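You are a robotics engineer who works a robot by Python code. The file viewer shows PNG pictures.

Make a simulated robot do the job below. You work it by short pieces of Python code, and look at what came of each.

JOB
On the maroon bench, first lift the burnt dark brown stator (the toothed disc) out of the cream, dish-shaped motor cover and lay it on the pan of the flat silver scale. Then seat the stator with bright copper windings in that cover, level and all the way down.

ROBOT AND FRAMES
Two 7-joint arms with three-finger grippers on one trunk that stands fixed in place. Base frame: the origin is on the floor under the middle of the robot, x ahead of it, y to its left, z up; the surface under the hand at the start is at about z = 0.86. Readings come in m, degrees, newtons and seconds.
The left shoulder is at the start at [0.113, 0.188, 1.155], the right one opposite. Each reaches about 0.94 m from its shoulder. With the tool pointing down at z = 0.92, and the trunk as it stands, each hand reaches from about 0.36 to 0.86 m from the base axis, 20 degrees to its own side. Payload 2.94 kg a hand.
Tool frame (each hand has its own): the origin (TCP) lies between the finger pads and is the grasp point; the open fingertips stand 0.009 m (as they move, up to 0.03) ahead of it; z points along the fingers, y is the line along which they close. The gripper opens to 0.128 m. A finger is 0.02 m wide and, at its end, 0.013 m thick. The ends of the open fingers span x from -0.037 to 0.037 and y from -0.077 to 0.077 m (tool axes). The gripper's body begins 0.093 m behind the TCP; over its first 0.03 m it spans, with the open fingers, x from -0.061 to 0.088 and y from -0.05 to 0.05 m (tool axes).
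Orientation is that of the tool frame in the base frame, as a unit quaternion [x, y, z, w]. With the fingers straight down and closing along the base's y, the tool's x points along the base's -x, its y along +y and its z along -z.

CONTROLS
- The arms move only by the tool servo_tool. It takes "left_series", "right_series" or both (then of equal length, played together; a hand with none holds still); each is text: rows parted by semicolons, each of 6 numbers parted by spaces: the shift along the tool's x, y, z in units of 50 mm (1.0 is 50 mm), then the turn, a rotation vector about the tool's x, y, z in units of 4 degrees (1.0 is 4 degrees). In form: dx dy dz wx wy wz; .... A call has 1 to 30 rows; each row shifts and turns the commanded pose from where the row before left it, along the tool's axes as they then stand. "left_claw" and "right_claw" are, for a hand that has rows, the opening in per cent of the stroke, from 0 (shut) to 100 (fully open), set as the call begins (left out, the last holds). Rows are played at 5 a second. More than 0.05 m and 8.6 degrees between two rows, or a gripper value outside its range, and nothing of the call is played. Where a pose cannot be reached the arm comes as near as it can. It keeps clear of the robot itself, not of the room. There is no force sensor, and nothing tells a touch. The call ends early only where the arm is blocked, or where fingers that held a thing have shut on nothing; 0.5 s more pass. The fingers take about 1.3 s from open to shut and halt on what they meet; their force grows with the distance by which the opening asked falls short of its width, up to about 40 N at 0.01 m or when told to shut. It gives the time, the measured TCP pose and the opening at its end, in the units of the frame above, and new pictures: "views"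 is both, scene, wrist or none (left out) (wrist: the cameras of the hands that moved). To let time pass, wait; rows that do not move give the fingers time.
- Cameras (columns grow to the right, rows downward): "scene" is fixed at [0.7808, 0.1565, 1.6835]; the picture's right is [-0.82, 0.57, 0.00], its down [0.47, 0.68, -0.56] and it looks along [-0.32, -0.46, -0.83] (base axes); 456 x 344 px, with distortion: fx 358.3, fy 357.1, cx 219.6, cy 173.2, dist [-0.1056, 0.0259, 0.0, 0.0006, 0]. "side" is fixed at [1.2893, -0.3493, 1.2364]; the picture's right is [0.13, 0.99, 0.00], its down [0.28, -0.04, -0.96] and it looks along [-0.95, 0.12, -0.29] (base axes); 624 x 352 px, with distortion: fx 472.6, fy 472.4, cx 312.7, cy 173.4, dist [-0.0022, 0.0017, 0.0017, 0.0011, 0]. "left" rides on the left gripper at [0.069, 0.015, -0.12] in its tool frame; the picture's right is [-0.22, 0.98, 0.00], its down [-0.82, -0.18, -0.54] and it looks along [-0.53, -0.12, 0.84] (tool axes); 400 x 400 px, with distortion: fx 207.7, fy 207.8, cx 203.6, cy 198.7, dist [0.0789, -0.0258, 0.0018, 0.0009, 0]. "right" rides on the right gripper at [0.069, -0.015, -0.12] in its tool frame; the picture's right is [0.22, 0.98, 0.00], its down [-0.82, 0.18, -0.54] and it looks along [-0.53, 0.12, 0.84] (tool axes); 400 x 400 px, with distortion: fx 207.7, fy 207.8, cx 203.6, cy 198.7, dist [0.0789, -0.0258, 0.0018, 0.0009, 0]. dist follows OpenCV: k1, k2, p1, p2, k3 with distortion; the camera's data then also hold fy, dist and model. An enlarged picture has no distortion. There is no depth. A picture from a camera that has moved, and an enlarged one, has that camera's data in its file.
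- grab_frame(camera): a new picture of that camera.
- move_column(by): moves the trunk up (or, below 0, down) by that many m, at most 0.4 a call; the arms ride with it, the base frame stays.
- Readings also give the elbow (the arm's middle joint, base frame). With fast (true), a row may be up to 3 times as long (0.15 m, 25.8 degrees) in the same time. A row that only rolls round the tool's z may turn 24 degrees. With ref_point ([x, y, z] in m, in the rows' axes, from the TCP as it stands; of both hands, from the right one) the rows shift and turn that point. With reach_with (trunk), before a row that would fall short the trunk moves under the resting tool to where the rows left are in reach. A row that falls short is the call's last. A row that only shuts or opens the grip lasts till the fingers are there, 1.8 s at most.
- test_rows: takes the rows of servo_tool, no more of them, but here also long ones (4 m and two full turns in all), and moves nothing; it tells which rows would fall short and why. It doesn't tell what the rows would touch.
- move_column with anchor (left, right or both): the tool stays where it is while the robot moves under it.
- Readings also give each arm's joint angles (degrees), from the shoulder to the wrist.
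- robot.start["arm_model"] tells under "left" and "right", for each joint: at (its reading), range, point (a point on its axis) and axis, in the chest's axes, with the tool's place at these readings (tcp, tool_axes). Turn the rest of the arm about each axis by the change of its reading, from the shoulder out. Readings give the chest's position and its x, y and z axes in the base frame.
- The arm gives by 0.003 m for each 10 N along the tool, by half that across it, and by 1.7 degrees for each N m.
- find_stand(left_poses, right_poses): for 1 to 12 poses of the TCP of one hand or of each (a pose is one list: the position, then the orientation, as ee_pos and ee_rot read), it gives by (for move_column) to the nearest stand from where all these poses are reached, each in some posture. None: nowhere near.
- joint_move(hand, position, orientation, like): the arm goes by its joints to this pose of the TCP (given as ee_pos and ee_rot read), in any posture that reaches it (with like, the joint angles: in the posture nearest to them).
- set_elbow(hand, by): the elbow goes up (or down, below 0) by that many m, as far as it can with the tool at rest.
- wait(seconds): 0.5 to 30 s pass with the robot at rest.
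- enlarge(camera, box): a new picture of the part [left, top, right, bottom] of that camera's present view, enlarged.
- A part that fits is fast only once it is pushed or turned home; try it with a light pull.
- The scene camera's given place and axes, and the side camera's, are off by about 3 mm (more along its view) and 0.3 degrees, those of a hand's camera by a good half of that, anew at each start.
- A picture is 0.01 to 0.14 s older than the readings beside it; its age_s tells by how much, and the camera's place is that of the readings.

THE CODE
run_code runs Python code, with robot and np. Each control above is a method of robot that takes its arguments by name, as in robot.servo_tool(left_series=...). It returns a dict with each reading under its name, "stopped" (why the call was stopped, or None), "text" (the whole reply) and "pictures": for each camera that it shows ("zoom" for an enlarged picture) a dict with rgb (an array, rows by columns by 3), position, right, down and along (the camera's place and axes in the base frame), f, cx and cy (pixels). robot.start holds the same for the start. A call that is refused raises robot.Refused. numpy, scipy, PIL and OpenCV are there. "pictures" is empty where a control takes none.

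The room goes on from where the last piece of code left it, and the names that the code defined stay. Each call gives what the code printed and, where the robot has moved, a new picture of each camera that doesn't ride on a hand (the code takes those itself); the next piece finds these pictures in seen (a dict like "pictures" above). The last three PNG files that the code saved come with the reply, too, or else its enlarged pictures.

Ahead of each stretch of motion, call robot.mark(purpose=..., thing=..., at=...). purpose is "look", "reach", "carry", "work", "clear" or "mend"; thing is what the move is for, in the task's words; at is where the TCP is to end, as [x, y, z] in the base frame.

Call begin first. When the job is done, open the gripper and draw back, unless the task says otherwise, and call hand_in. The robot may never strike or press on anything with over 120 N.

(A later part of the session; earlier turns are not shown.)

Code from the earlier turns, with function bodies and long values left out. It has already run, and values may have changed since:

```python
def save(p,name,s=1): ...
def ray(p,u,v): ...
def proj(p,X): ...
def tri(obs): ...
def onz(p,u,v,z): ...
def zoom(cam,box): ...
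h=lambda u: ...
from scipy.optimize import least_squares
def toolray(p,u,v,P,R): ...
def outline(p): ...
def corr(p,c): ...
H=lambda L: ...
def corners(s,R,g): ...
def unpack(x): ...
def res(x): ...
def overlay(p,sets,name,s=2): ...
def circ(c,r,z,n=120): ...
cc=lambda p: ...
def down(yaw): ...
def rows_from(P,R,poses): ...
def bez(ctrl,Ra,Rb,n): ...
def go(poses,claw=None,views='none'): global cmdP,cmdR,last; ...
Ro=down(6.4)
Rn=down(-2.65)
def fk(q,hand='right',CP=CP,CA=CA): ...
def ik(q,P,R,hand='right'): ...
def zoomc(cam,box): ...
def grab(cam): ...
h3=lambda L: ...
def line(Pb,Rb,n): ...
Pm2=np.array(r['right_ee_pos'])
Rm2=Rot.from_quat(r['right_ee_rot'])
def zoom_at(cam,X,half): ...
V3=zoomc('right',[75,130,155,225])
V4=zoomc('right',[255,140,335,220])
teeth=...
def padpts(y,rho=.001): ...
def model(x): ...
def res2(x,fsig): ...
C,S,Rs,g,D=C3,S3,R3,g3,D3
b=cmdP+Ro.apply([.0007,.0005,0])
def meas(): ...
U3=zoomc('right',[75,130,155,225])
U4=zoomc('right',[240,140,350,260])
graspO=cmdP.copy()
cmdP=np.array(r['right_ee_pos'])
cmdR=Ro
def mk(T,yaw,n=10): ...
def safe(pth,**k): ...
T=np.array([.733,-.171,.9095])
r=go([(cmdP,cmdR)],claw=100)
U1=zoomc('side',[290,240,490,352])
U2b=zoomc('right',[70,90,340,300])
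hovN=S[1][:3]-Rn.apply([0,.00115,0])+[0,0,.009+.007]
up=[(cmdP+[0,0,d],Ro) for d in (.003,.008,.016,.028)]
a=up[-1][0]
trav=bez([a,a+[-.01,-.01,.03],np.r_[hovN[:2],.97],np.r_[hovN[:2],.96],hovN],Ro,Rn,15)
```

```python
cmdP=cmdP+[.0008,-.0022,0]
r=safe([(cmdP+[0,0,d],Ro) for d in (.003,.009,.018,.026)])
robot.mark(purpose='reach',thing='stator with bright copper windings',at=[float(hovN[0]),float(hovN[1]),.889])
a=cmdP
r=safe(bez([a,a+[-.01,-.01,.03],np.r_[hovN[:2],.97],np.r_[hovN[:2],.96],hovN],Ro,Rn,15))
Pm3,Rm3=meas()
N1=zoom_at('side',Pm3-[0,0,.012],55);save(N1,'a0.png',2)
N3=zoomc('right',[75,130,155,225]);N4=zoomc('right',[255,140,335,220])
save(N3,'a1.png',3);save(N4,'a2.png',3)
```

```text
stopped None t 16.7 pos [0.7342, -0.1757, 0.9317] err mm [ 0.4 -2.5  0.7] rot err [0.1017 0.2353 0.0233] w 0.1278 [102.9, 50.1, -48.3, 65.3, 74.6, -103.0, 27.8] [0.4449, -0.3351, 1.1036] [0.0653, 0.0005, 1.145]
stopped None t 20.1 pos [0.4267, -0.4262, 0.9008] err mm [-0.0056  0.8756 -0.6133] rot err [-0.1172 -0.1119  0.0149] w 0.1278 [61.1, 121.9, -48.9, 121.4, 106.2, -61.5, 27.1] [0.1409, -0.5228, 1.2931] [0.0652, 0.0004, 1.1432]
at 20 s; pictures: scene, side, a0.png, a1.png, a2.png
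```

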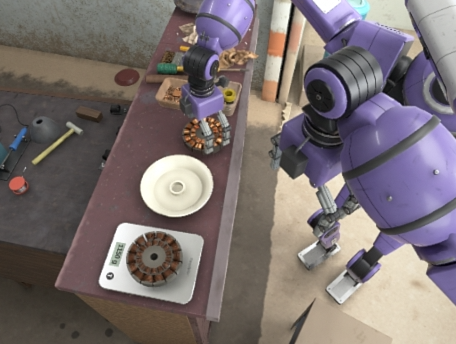

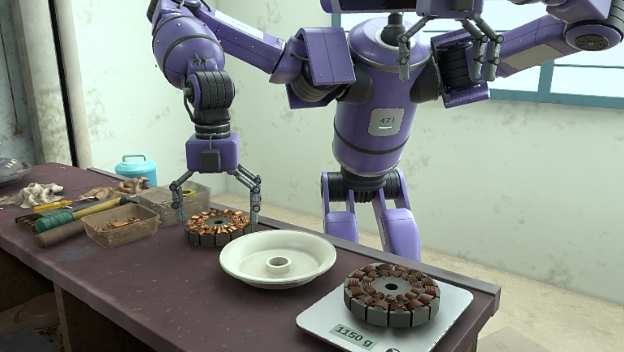

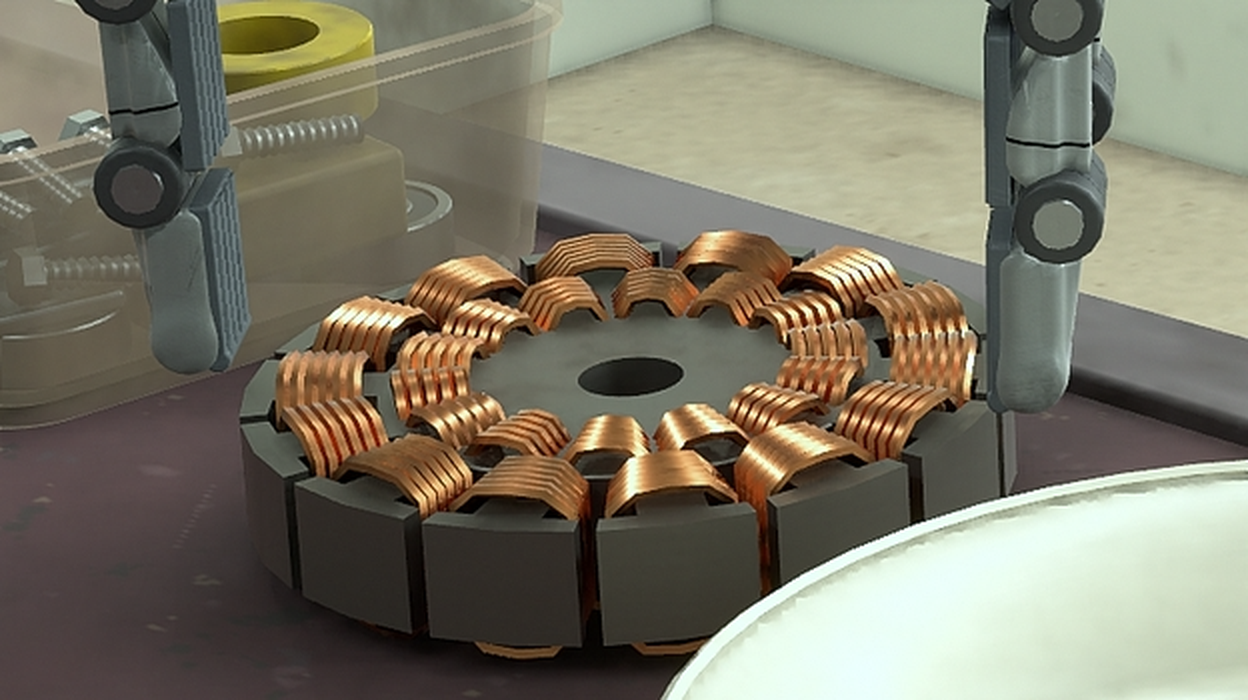

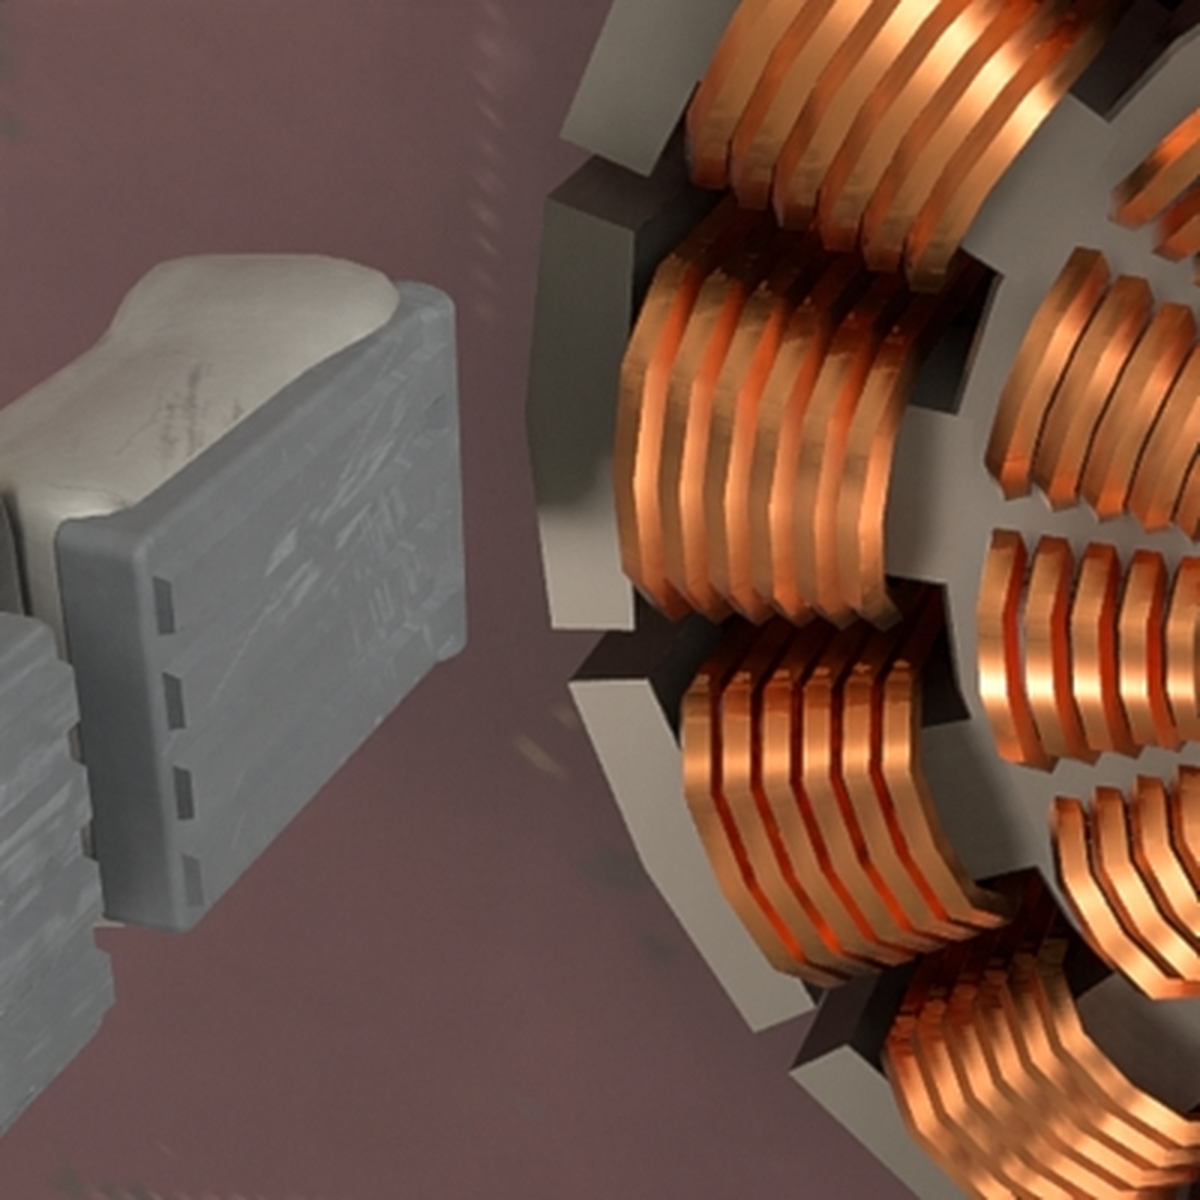

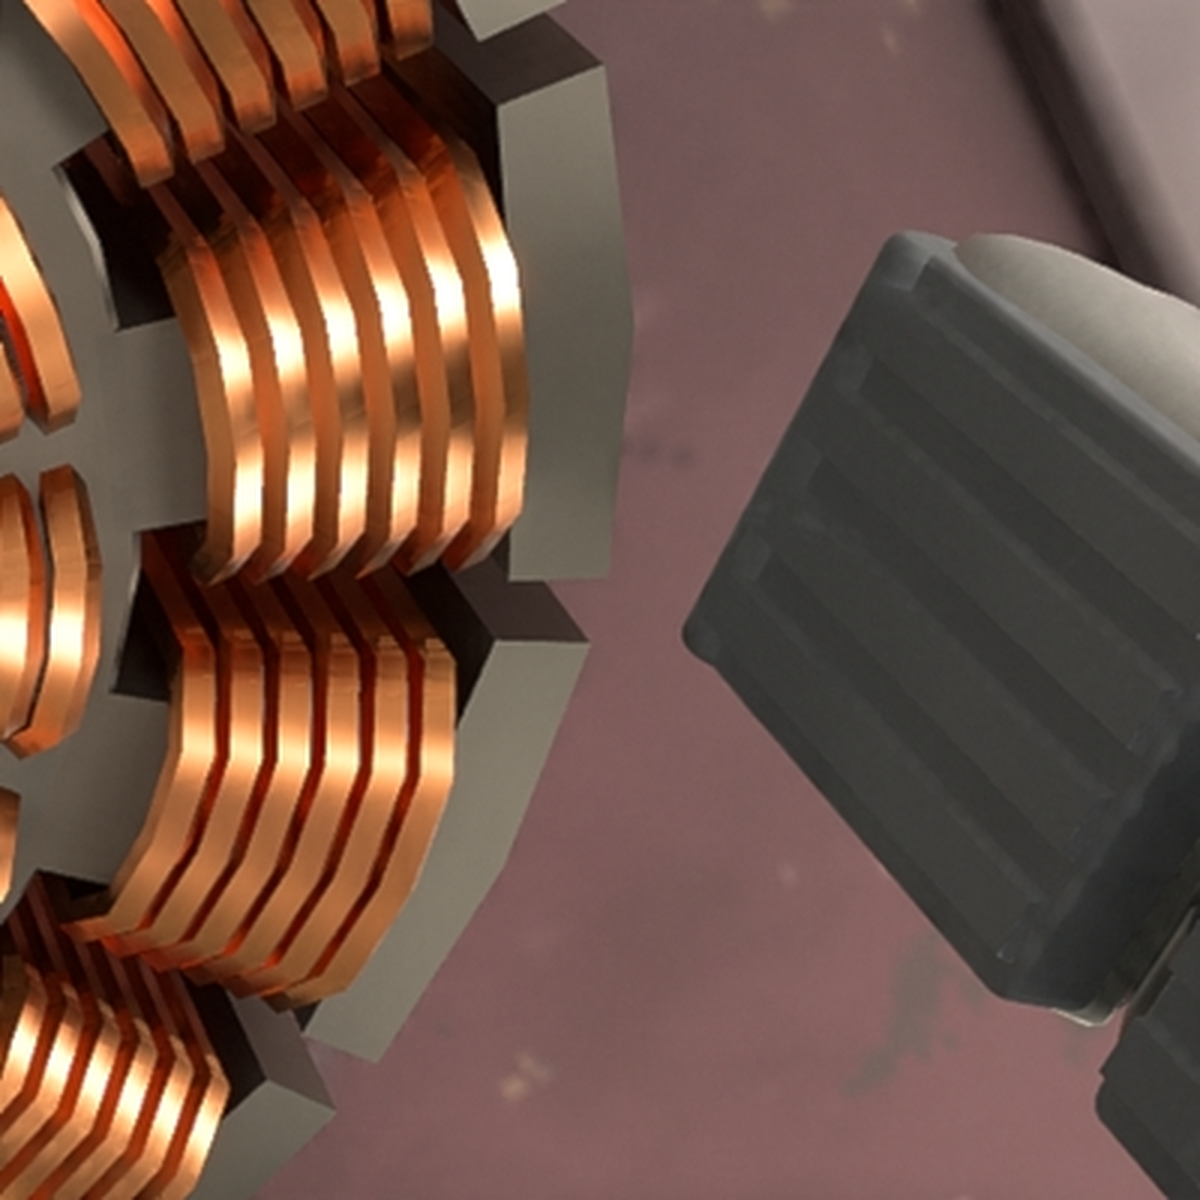

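```python
def relfit(obs,P,R,s0):
    def f(s):
        r=[]
        for p,uv in obs:
            q=proj(cc(p),corners(s,Rs,g));j=np.argmin(((uv[:,None]-q[None])**2).sum(2),1);r+=list((uv-q[j]).ravel())
        return r
    s=least_squares(f,s0,x_scale=.001);return R.inv().apply(s.x[:3]-P),s.x,np.std(s.fun)
ro=relfit([(teeth[-3][0],teeth[-3][2]),(teeth[-2][0],teeth[-2][2])],Pm2,Rm2,S[0])
rn=relfit([(N3,h3([(560,136),(547,200),(552,629),(568,683),(754,1033),(788,1074)])),(N4,h3([(603,65),(607,579),(589,643),(376,1062),(335,1110)]))],Pm3,Rm3,S[1])
print(ro,rn,sep='\n')
d=rn[0]-ro[0]+[.0007,.0006,.0134];print(d)
assert abs(d[0])<.0015 and abs(d[1])<.001 and .012<d[2]<.0145
b=cmdP+Rn.apply([d[0],d[1],0])
r=safe([(b-[0,0,k*d[2]],Rn) for k in (.15,.37,.6,.82,1)])
Pm,Rm=meas()
U1=zoom_at('side',Pm3-[0,0,.012],55);save(U1,'a0.png',2)
U3n=zoomc('right',[75,130,155,225]);U4n=zoomc('right',[240,140,350,260]);save(U3n,'a1.png',2);save(U4n,'a2.png',2)
```

```text
(array([0.0004, 0.0017, 0.0164]), array([ 0.5865, -0.3182,  0.895 ,  0.1131]), np.float64(0.42202104206943625))
(array([-0.0014,  0.0001,  0.0161]), array([ 0.4282, -0.4262,  0.8847,  0.4042]), np.float64(0.33919575891161247))
[-0.0012 -0.001   0.0131]
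Traceback (most recent call last):
  File "code34", line 13, in <module>
    assert abs(d[0])<.0015 and abs(d[1])<.001 and .012<d[2]<.0145
           ^^^^^^^^^^^^^^^^^^^^^^^^^^^^^^^^^^^^^^^^^^^^^^^^^^^^^^
AssertionError
at 20 s; pictures: none, as the robot has not moved
```

```python
print(Rm2.inv().apply(V3['position']-Pm2),Rm3.inv().apply(N3['position']-Pm3),N3['cx'],V3['cx'],N4['cx'],V4['cx'])
def asV(p): return dict(p,**{k:V3[k] for k in('position','right','down','along')})
rn=relfit([(asV(N3),h3([(560,136),(547,200),(552,629),(568,683),(754,1033),(788,1074)])),(asV(N4),h3([(603,65),(607,579),(589,643),(376,1062),(335,1110)]))],Pm2,Rm2,S[0])
d=rn[0]-ro[0]+[.0007,.0006,.0134];print(rn,d)
assert abs(d[0])<.0015 and abs(d[1])<.001 and .012<d[2]<.0145
b=cmdP+Rn.apply([d[0],d[1],0])
r=safe([(b-[0,0,k*d[2]],Rn) for k in (.15,.37,.6,.82,1)])
Pm,Rm=meas()
U1=zoom_at('side',Pm3-[0,0,.012],55);save(U1,'a0.png',2)
U3n=zoomc('right',[75,130,155,225]);U4n=zoomc('right',[240,140,350,260]);save(U3n,'a1.png',2);save(U4n,'a2.png',2)
```

```text
[ 0.0693 -0.0148 -0.1207] [ 0.0676 -0.0157 -0.1206] 569.3 569.3 -250.5 -250.5
(array([0.0003, 0.0013, 0.016 ]), array([ 0.5867, -0.3186,  0.8954,  0.1134]), np.float64(0.41653767337531633)) [0.0006 0.0001 0.0131]
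stopped None t 21.3 pos [0.4272, -0.426, 0.8889] err mm [1.0838 0.9016 0.5479] rot err [-0.1198 -0.2264  0.0149] w 0.1278 [60.1, 120.9, -49.6, 121.4, 104.7, -60.2, 27.7] [0.1464, -0.525, 1.2859] [0.0652, 0.0004, 1.1432]
at 21 s; pictures: scene, side, a0.png, a1.png, a2.png
```

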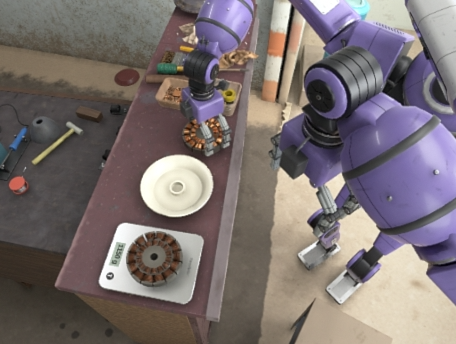

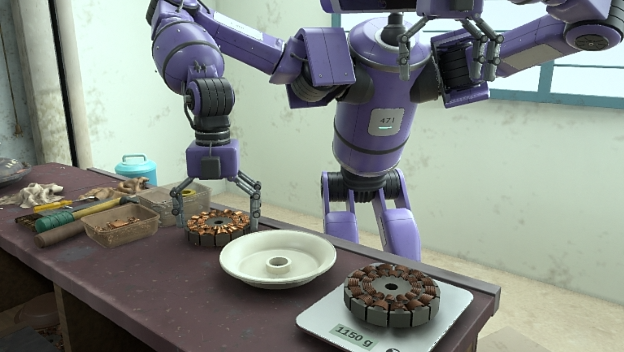

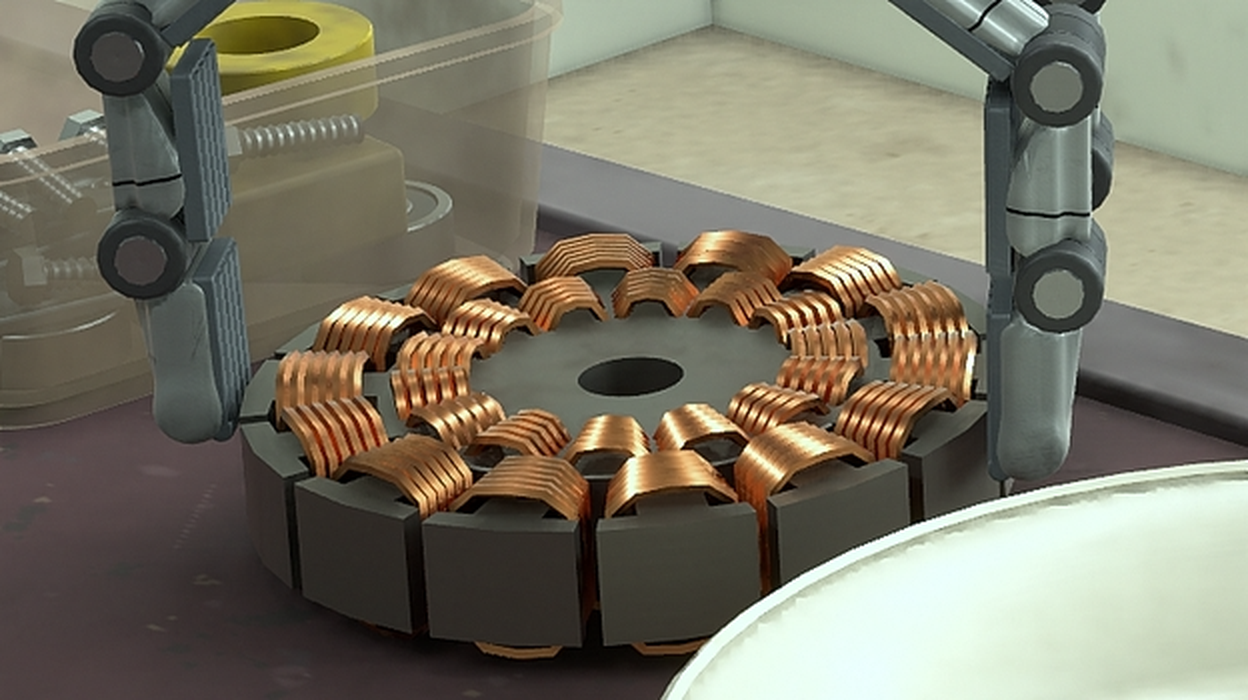

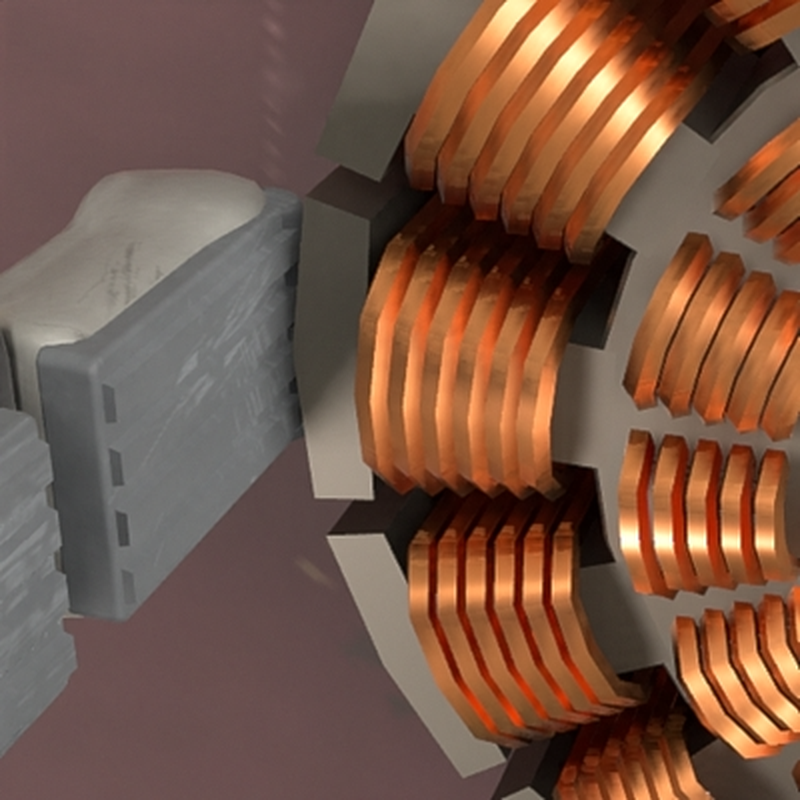

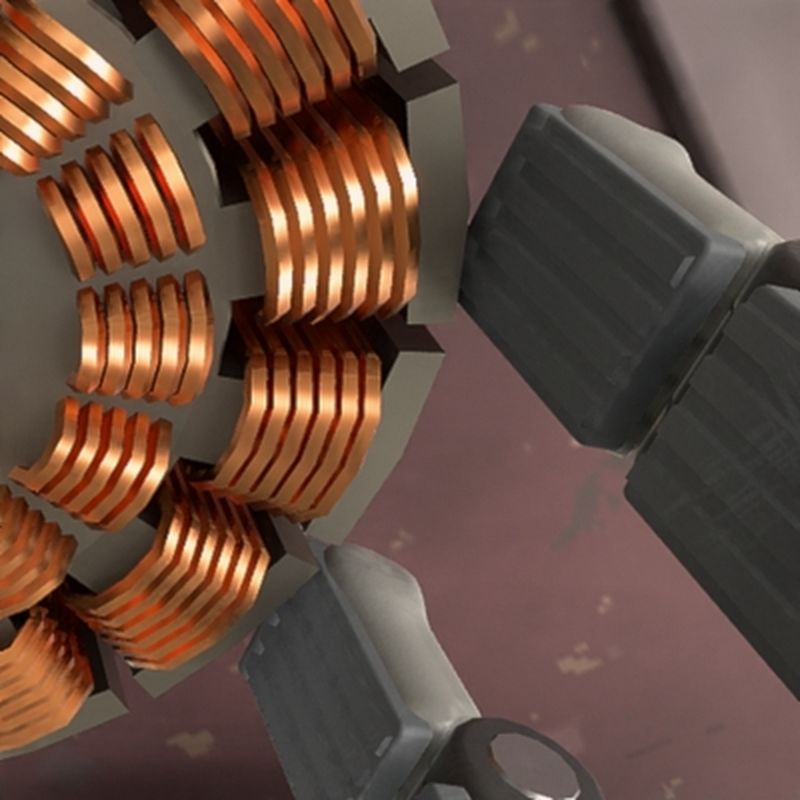

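```python
r=go([(cmdP,cmdR)],claw=0);graspN=cmdP.copy()
U2n=zoomc('right',[70,90,340,300]);save(U2n,'a0.png',2)
ZA2=zoomc('side',[215,225,340,295]);ZB2=zoomc('scene',[136,150,218,222])
for i,p in enumerate((ZA2,ZB2)):
    overlay(p,[(circ(S[0],.021,S[0][2]-.02,40),(255,0,0)),(circ(S[0],.095,S[0][2]-.0045),(0,0,255))],f'a{i+1}.png')
```

```text
stopped None t 22.3 pos [0.427, -0.426, 0.8892] err mm [0.8838 0.9016 0.8479] rot err [-0.0053 -0.2291  0.0149] w 0.127 [60.2, 121.0, -49.7, 121.4, 104.9, -60.1, 27.5] [0.1473, -0.5223, 1.2891] [0.0651, 0.0004, 1.1432]
at 22 s; pictures: scene, side, a0.png, a1.png, a2.png
```

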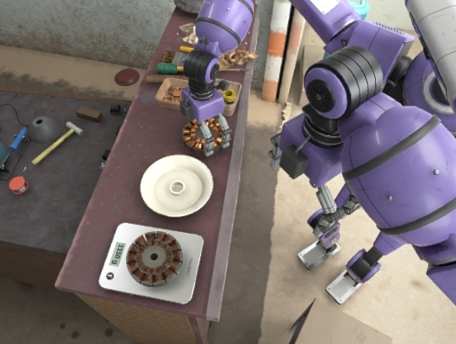

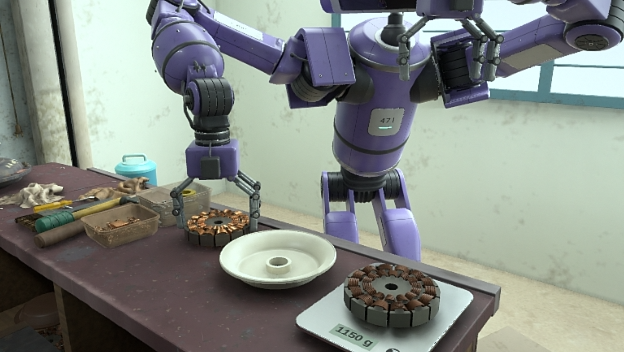

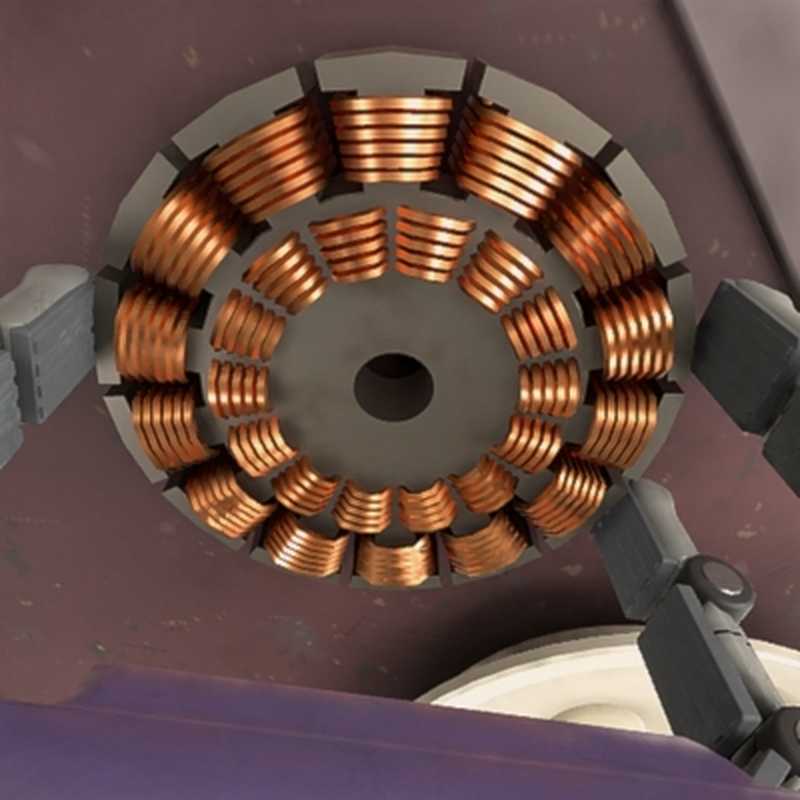

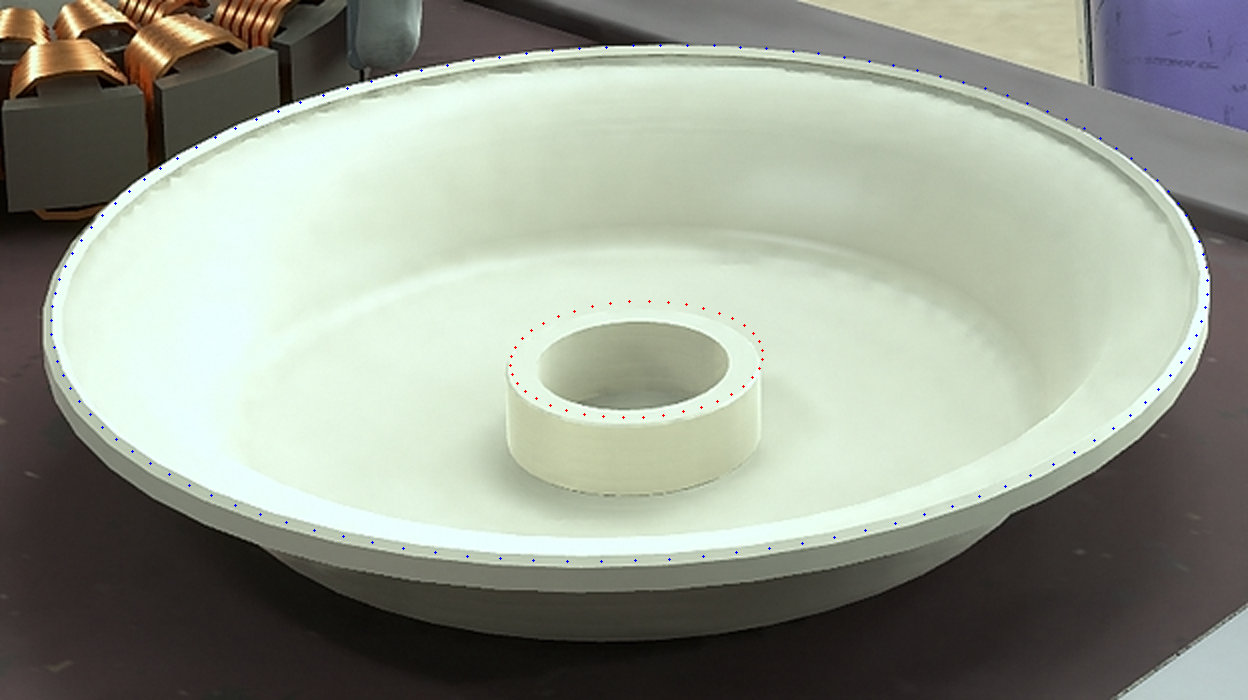

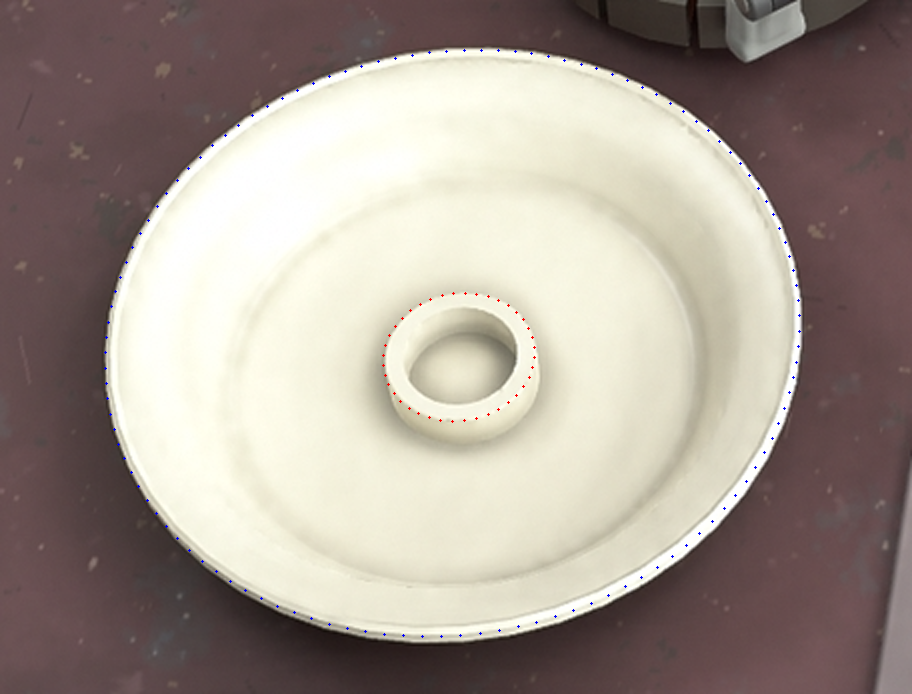

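```python
seat=graspO+[-.0003,-.0006,0]
robot.mark(purpose='carry',thing='stator with bright copper windings',at=[float(v) for v in seat])
a=cmdP;e=seat+[0,0,.005]
pth=bez([a,np.r_[a[:2],.95],np.r_[a[:2],.97],np.r_[e[:2],.97],np.r_[e[:2],.95],e],Rn,Rn,20)
for p,_ in pth:
    d=np.linalg.norm(p[:2]-e[:2]);print(p,round(d,3),round(p[2]-.03-.892,3))
    assert d>.175 or d<.008 or p[2]-.03>.904
r=safe(pth)
ZA3=zoomc('side',[215,225,340,295]);ZB3=zoomc('scene',[136,150,218,222]);U2c=zoomc('right',[70,90,340,300])
save(ZA3,'a0.png',2);save(ZB3,'a1.png',2);save(U2c,'a2.png',2)
```

```text
[ 0.4261 -0.4269  0.89  ] 0.192 -0.032
[ 0.4261 -0.4269  0.8949] 0.192 -0.027
[ 0.4263 -0.4268  0.9029] 0.192 -0.019
[ 0.4273 -0.4261  0.9138] 0.191 -0.008
[ 0.4307 -0.4238  0.9267] 0.186 0.005
[ 0.439  -0.4183  0.9391] 0.176 0.017
[ 0.4517 -0.4097  0.9481] 0.161 0.026
[ 0.467  -0.3994  0.954 ] 0.143 0.032
[ 0.4837 -0.3882  0.9574] 0.123 0.035
[ 0.501  -0.3766  0.959 ] 0.102 0.037
[ 0.5184 -0.3649  0.9589] 0.081 0.037
[ 0.5352 -0.3536  0.9572] 0.06 0.035
[ 0.5511 -0.343   0.9538] 0.041 0.032
[ 0.5652 -0.3335  0.9482] 0.024 0.026
[ 0.5763 -0.326   0.9398] 0.011 0.018
[ 0.5828 -0.3216  0.9288] 0.003 0.007
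[ 0.585  -0.3202  0.9182] 0.001 -0.004
[ 0.5854 -0.3199  0.9101] 0.0 -0.012
[ 0.5854 -0.3199  0.9052] 0.0 -0.017
[ 0.5854 -0.3199  0.9036] 0.0 -0.018
stopped stopped in row 9 (right hand): the held thing left the tool; the commanded pose is now the measured one t 24.7 pos [0.4818, -0.3889, 0.9576] err mm [-103.6486  -69.0189   54.    ] rot err [-0.1092  0.2317  0.0149] w 0.0302 [65.3, 110.3, -34.7, 115.2, 104.8, -81.1, 34.0] [0.181, -0.5357, 1.2385] [0.0648, 0.0005, 1.1432]
at 25 s; pictures: scene, side, a0.png, a1.png, a2.png
```

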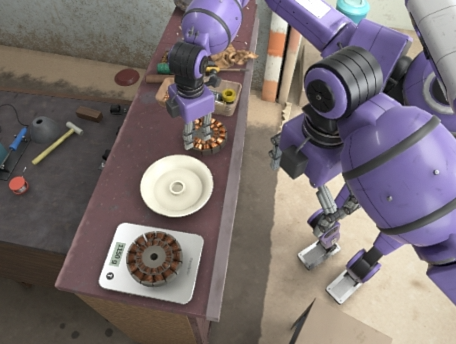

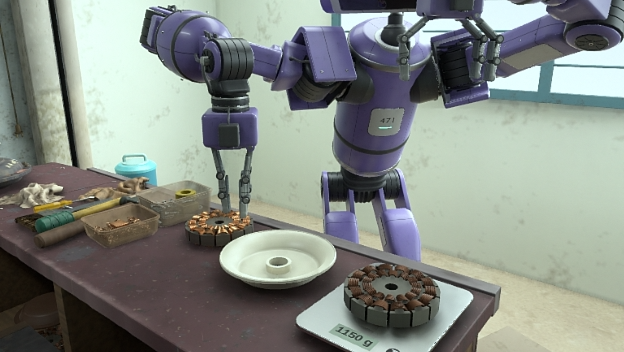

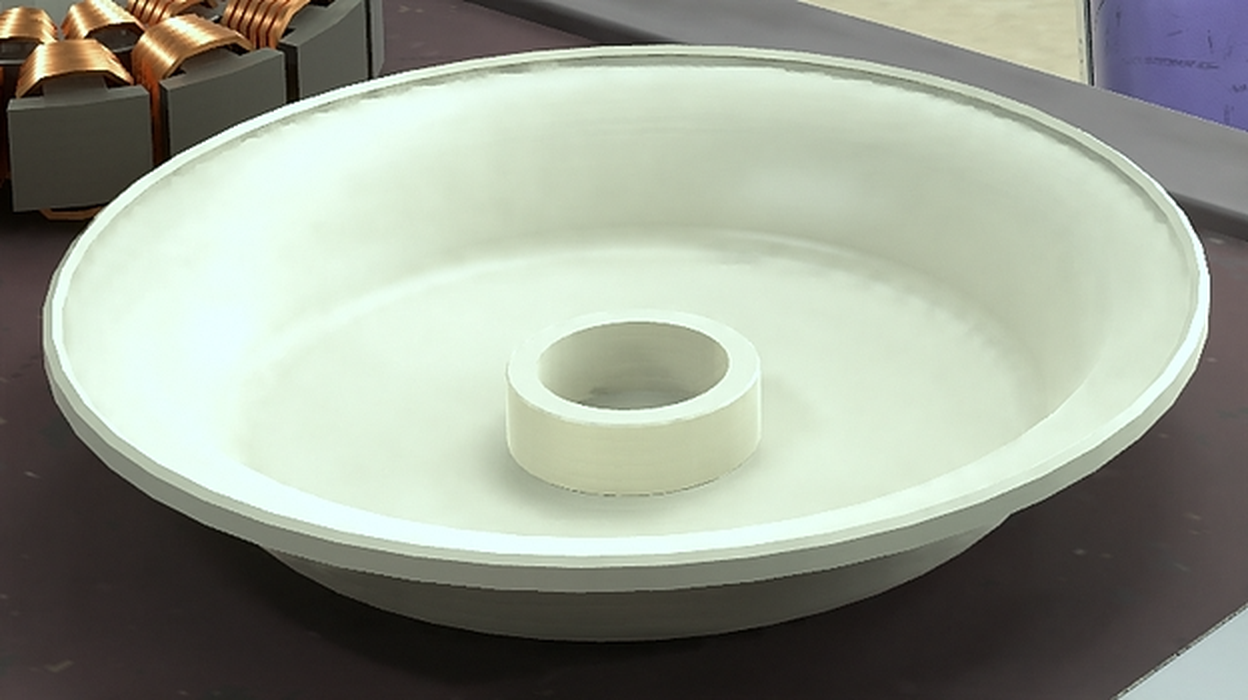

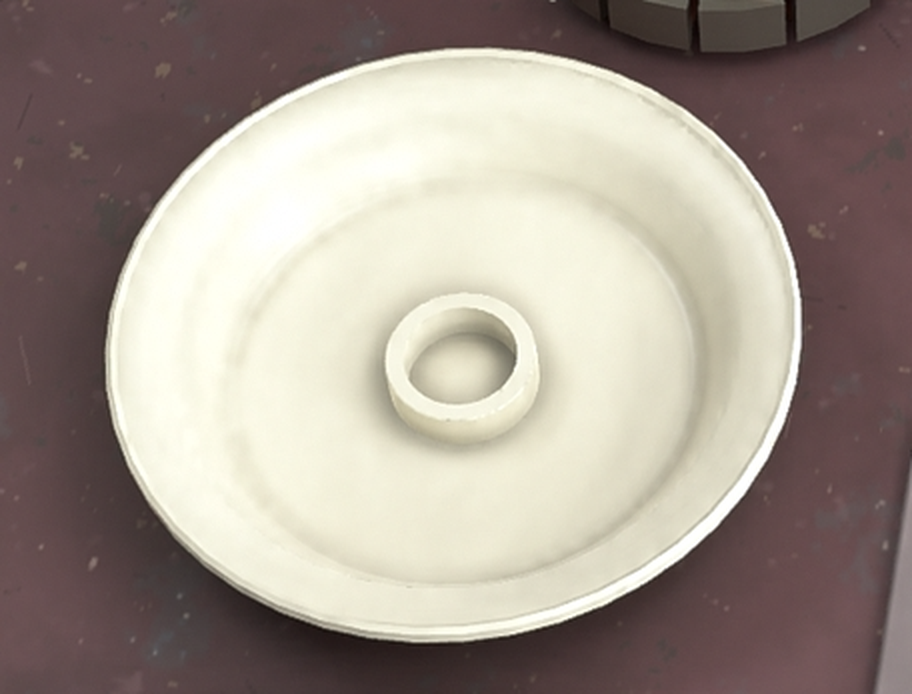

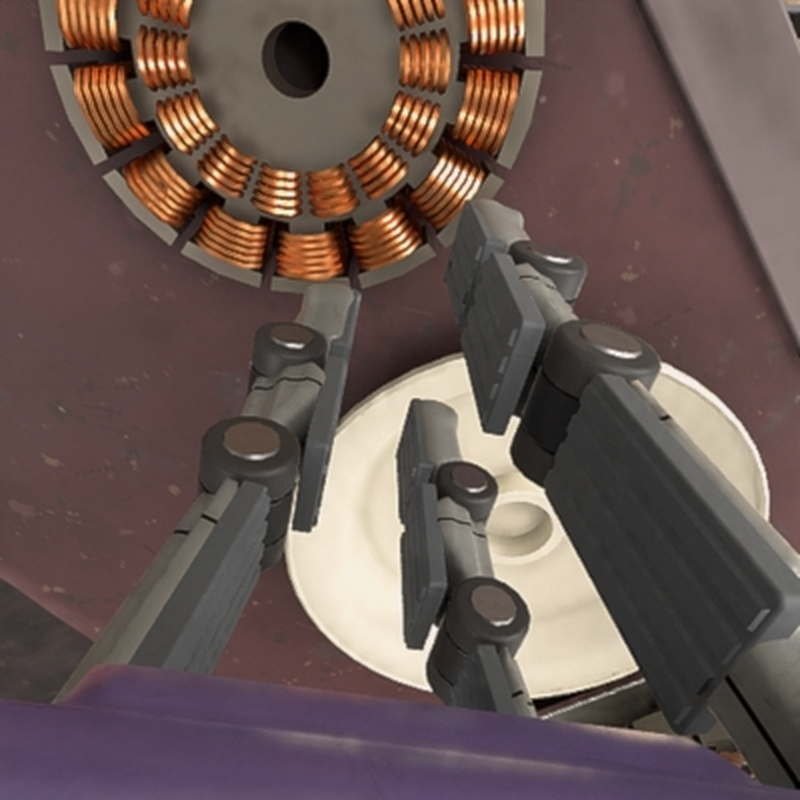

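```python
print(r['text'])
cmdP,cmdR=meas()
def rel(obs): return relfit([(asV(p),uv) for p,uv in obs],Pm2,Rm2,S[0]+[0,0,.013,0])
a1=rel([(U3,H([(308,160),(298,205),(308,506),(322,542),(458,783)])),(U4,H([(446,87),(435,356),(311,570),(146,700)]))])
a2=rel([(U3n,H([(317,149),(305,195),(314,498),(327,535),(464,777)])),(U4n,H([(450,49),(458,82),(453,323),(445,351),(317,571),(150,699)]))])
for a in (ro,a1,a2): print(a[0]*1e3,np.degrees(a[1][3]),a[2])
import os;print(sorted(os.listdir('.')))
Z9b=zoomc('scene',[175,110,235,160]);N1b=zoom_at('side',Pm3-[0,0,.012],55)
save(Z9b,'a0.png',2);save(N1b,'a1.png',2)
```

```text
time_s: 24.7
left_ee_pos: [0.4881, -0.0185, 1.1669]
left_ee_rot: [0.0, 1.0, 0.0, 0.001]
left_gripper_width: 0.1283
left_joint angles: [131.8, 49.3, -54.2, 100.7, -68.6, 113.3, -91.8]
left_elbow: [0.4473, 0.2867, 1.2622]
right_ee_pos: [0.4818, -0.3889, 0.9576]
right_ee_rot: [0.023, 1.0, -0.001, -0.002]
right_gripper_width: 0.0302
right_joint angles: [65.3, 110.3, -34.7, 115.2, 104.8, -81.1, 34.0]
right_elbow: [0.181, -0.5357, 1.2385]
right joints allow a turn about the tool's z of: [130.0, -200.0]
trunk travel left (down, up): [-0.351, 0.196]
chest position: [0.0648, 0.0005, 1.1432]
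chest axes: [[0.8485, 0.0, -0.5292], [-0.0001, 1.0, -0.0001], [0.5292, 0.0001, 0.8485]]
stopped in row 9 (right hand): the held thing left the tool; the commanded pose is now the measured one
[ 0.4337  1.7059 16.3591] 6.479505286425327 0.42202104206943625
[-1.0386  1.0602  3.7209] 6.470672740838197 0.4784889343034362
[-0.2205  1.6766  3.4592] 6.275866420760347 0.7135317292193619
['.link', '.mark', '.new', '.shown', 'a0.png', 'a1.png', 'a2.png', 'l0.png', 'now.json', 'pics', 'printed.txt', 'r0.png', 's0.png']
at 25 s; pictures: a0.png, a1.png
```

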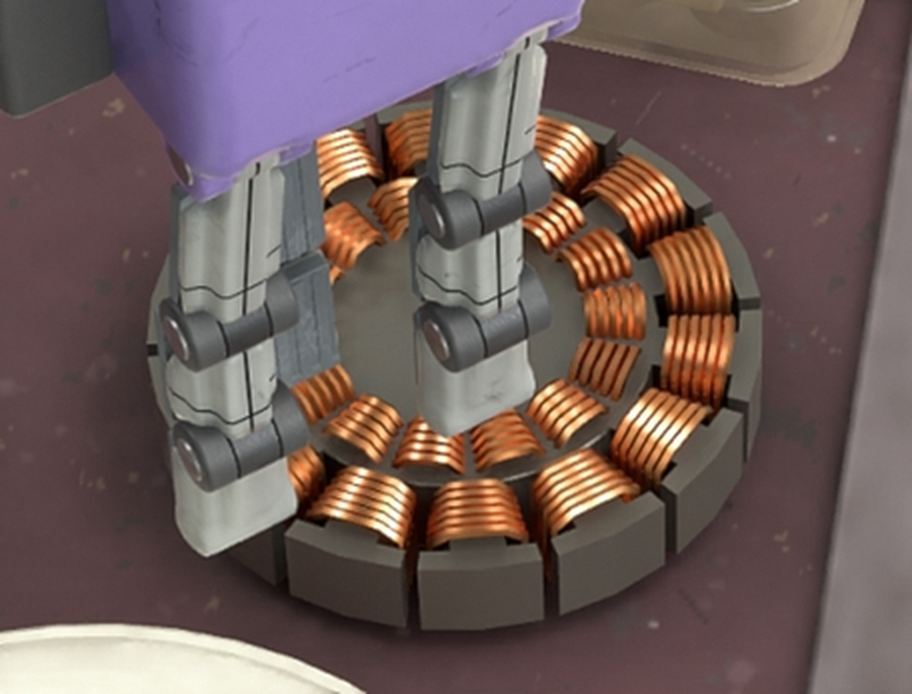

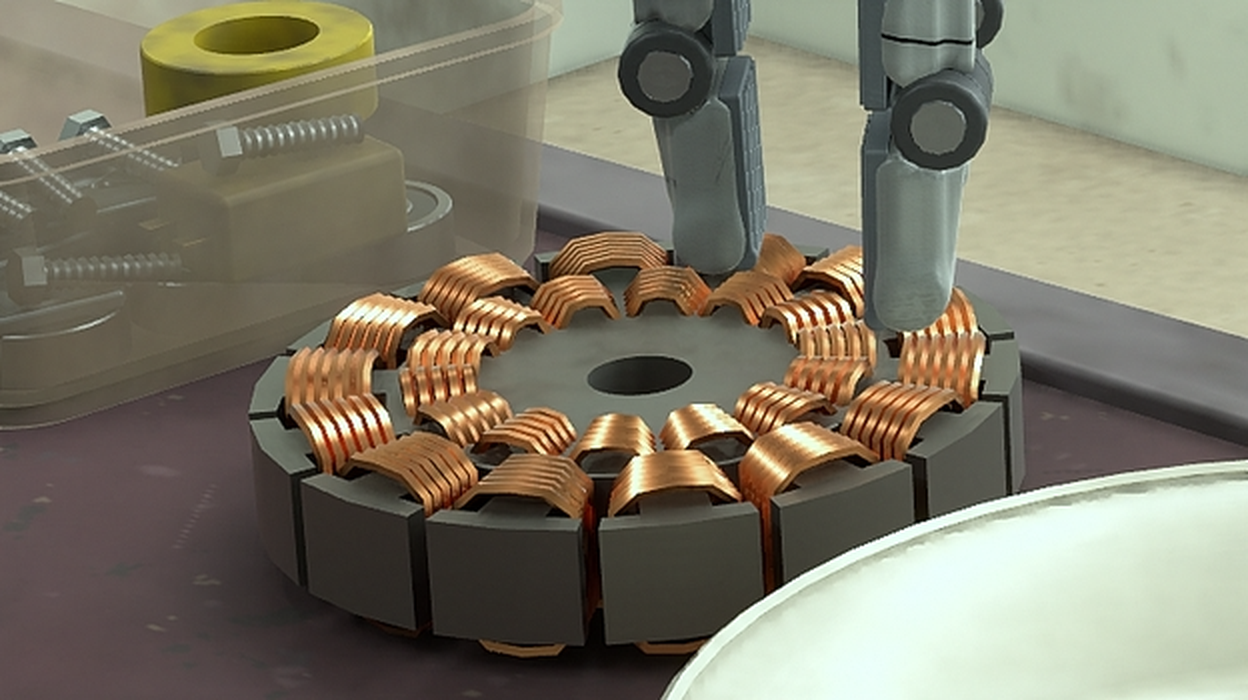

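```python
Rn=down(-3.4)
hov2=hovN+[-.0005+.0003-.0008,.0016+.0008,.001]
robot.mark(purpose='mend',thing='stator with bright copper windings',at=[float(hov2[0]),float(hov2[1]),.884])
pth=bez([cmdP,np.r_[hov2[:2],.955],hov2],cmdR,Rn,14)
print(np.array([p for p,_ in pth]))
r=safe(pth,claw=100)
N3=zoomc('right',[75,130,155,225]);N4=zoomc('right',[255,140,335,220])
N1=zoom_at('side',Pm3-[0,0,.012],55);save(N1,'a0.png',2)
save(N3,'a1.png',3);save(N4,'a2.png',3)
```

```text
[[ 0.4808 -0.3896  0.9575]
 [ 0.4777 -0.3915  0.9573]
 [ 0.4728 -0.3946  0.9568]
 [ 0.4663 -0.3988  0.9557]
 [ 0.4587 -0.4036  0.9537]
 [ 0.4505 -0.4089  0.9502]
 [ 0.4425 -0.414   0.945 ]
 [ 0.4356 -0.4184  0.9378]
 [ 0.4307 -0.4215  0.9292]
 [ 0.4277 -0.4234  0.9206]
 [ 0.4263 -0.4243  0.9131]
 [ 0.4258 -0.4246  0.9073]
 [ 0.4257 -0.4247  0.9036]
 [ 0.4257 -0.4247  0.9024]]
stopped None t 28.2 pos [0.4246, -0.4252, 0.9014] err mm [-1.1056 -0.5244 -1.0133] rot err [-0.1111  0.1179 -0.0367] w 0.1277 [59.2, 122.6, -47.4, 121.9, 106.7, -60.9, 28.0] [0.1422, -0.523, 1.2955] [0.0651, 0.0005, 1.1432]
at 28 s; pictures: scene, side, a0.png, a1.png, a2.png
```

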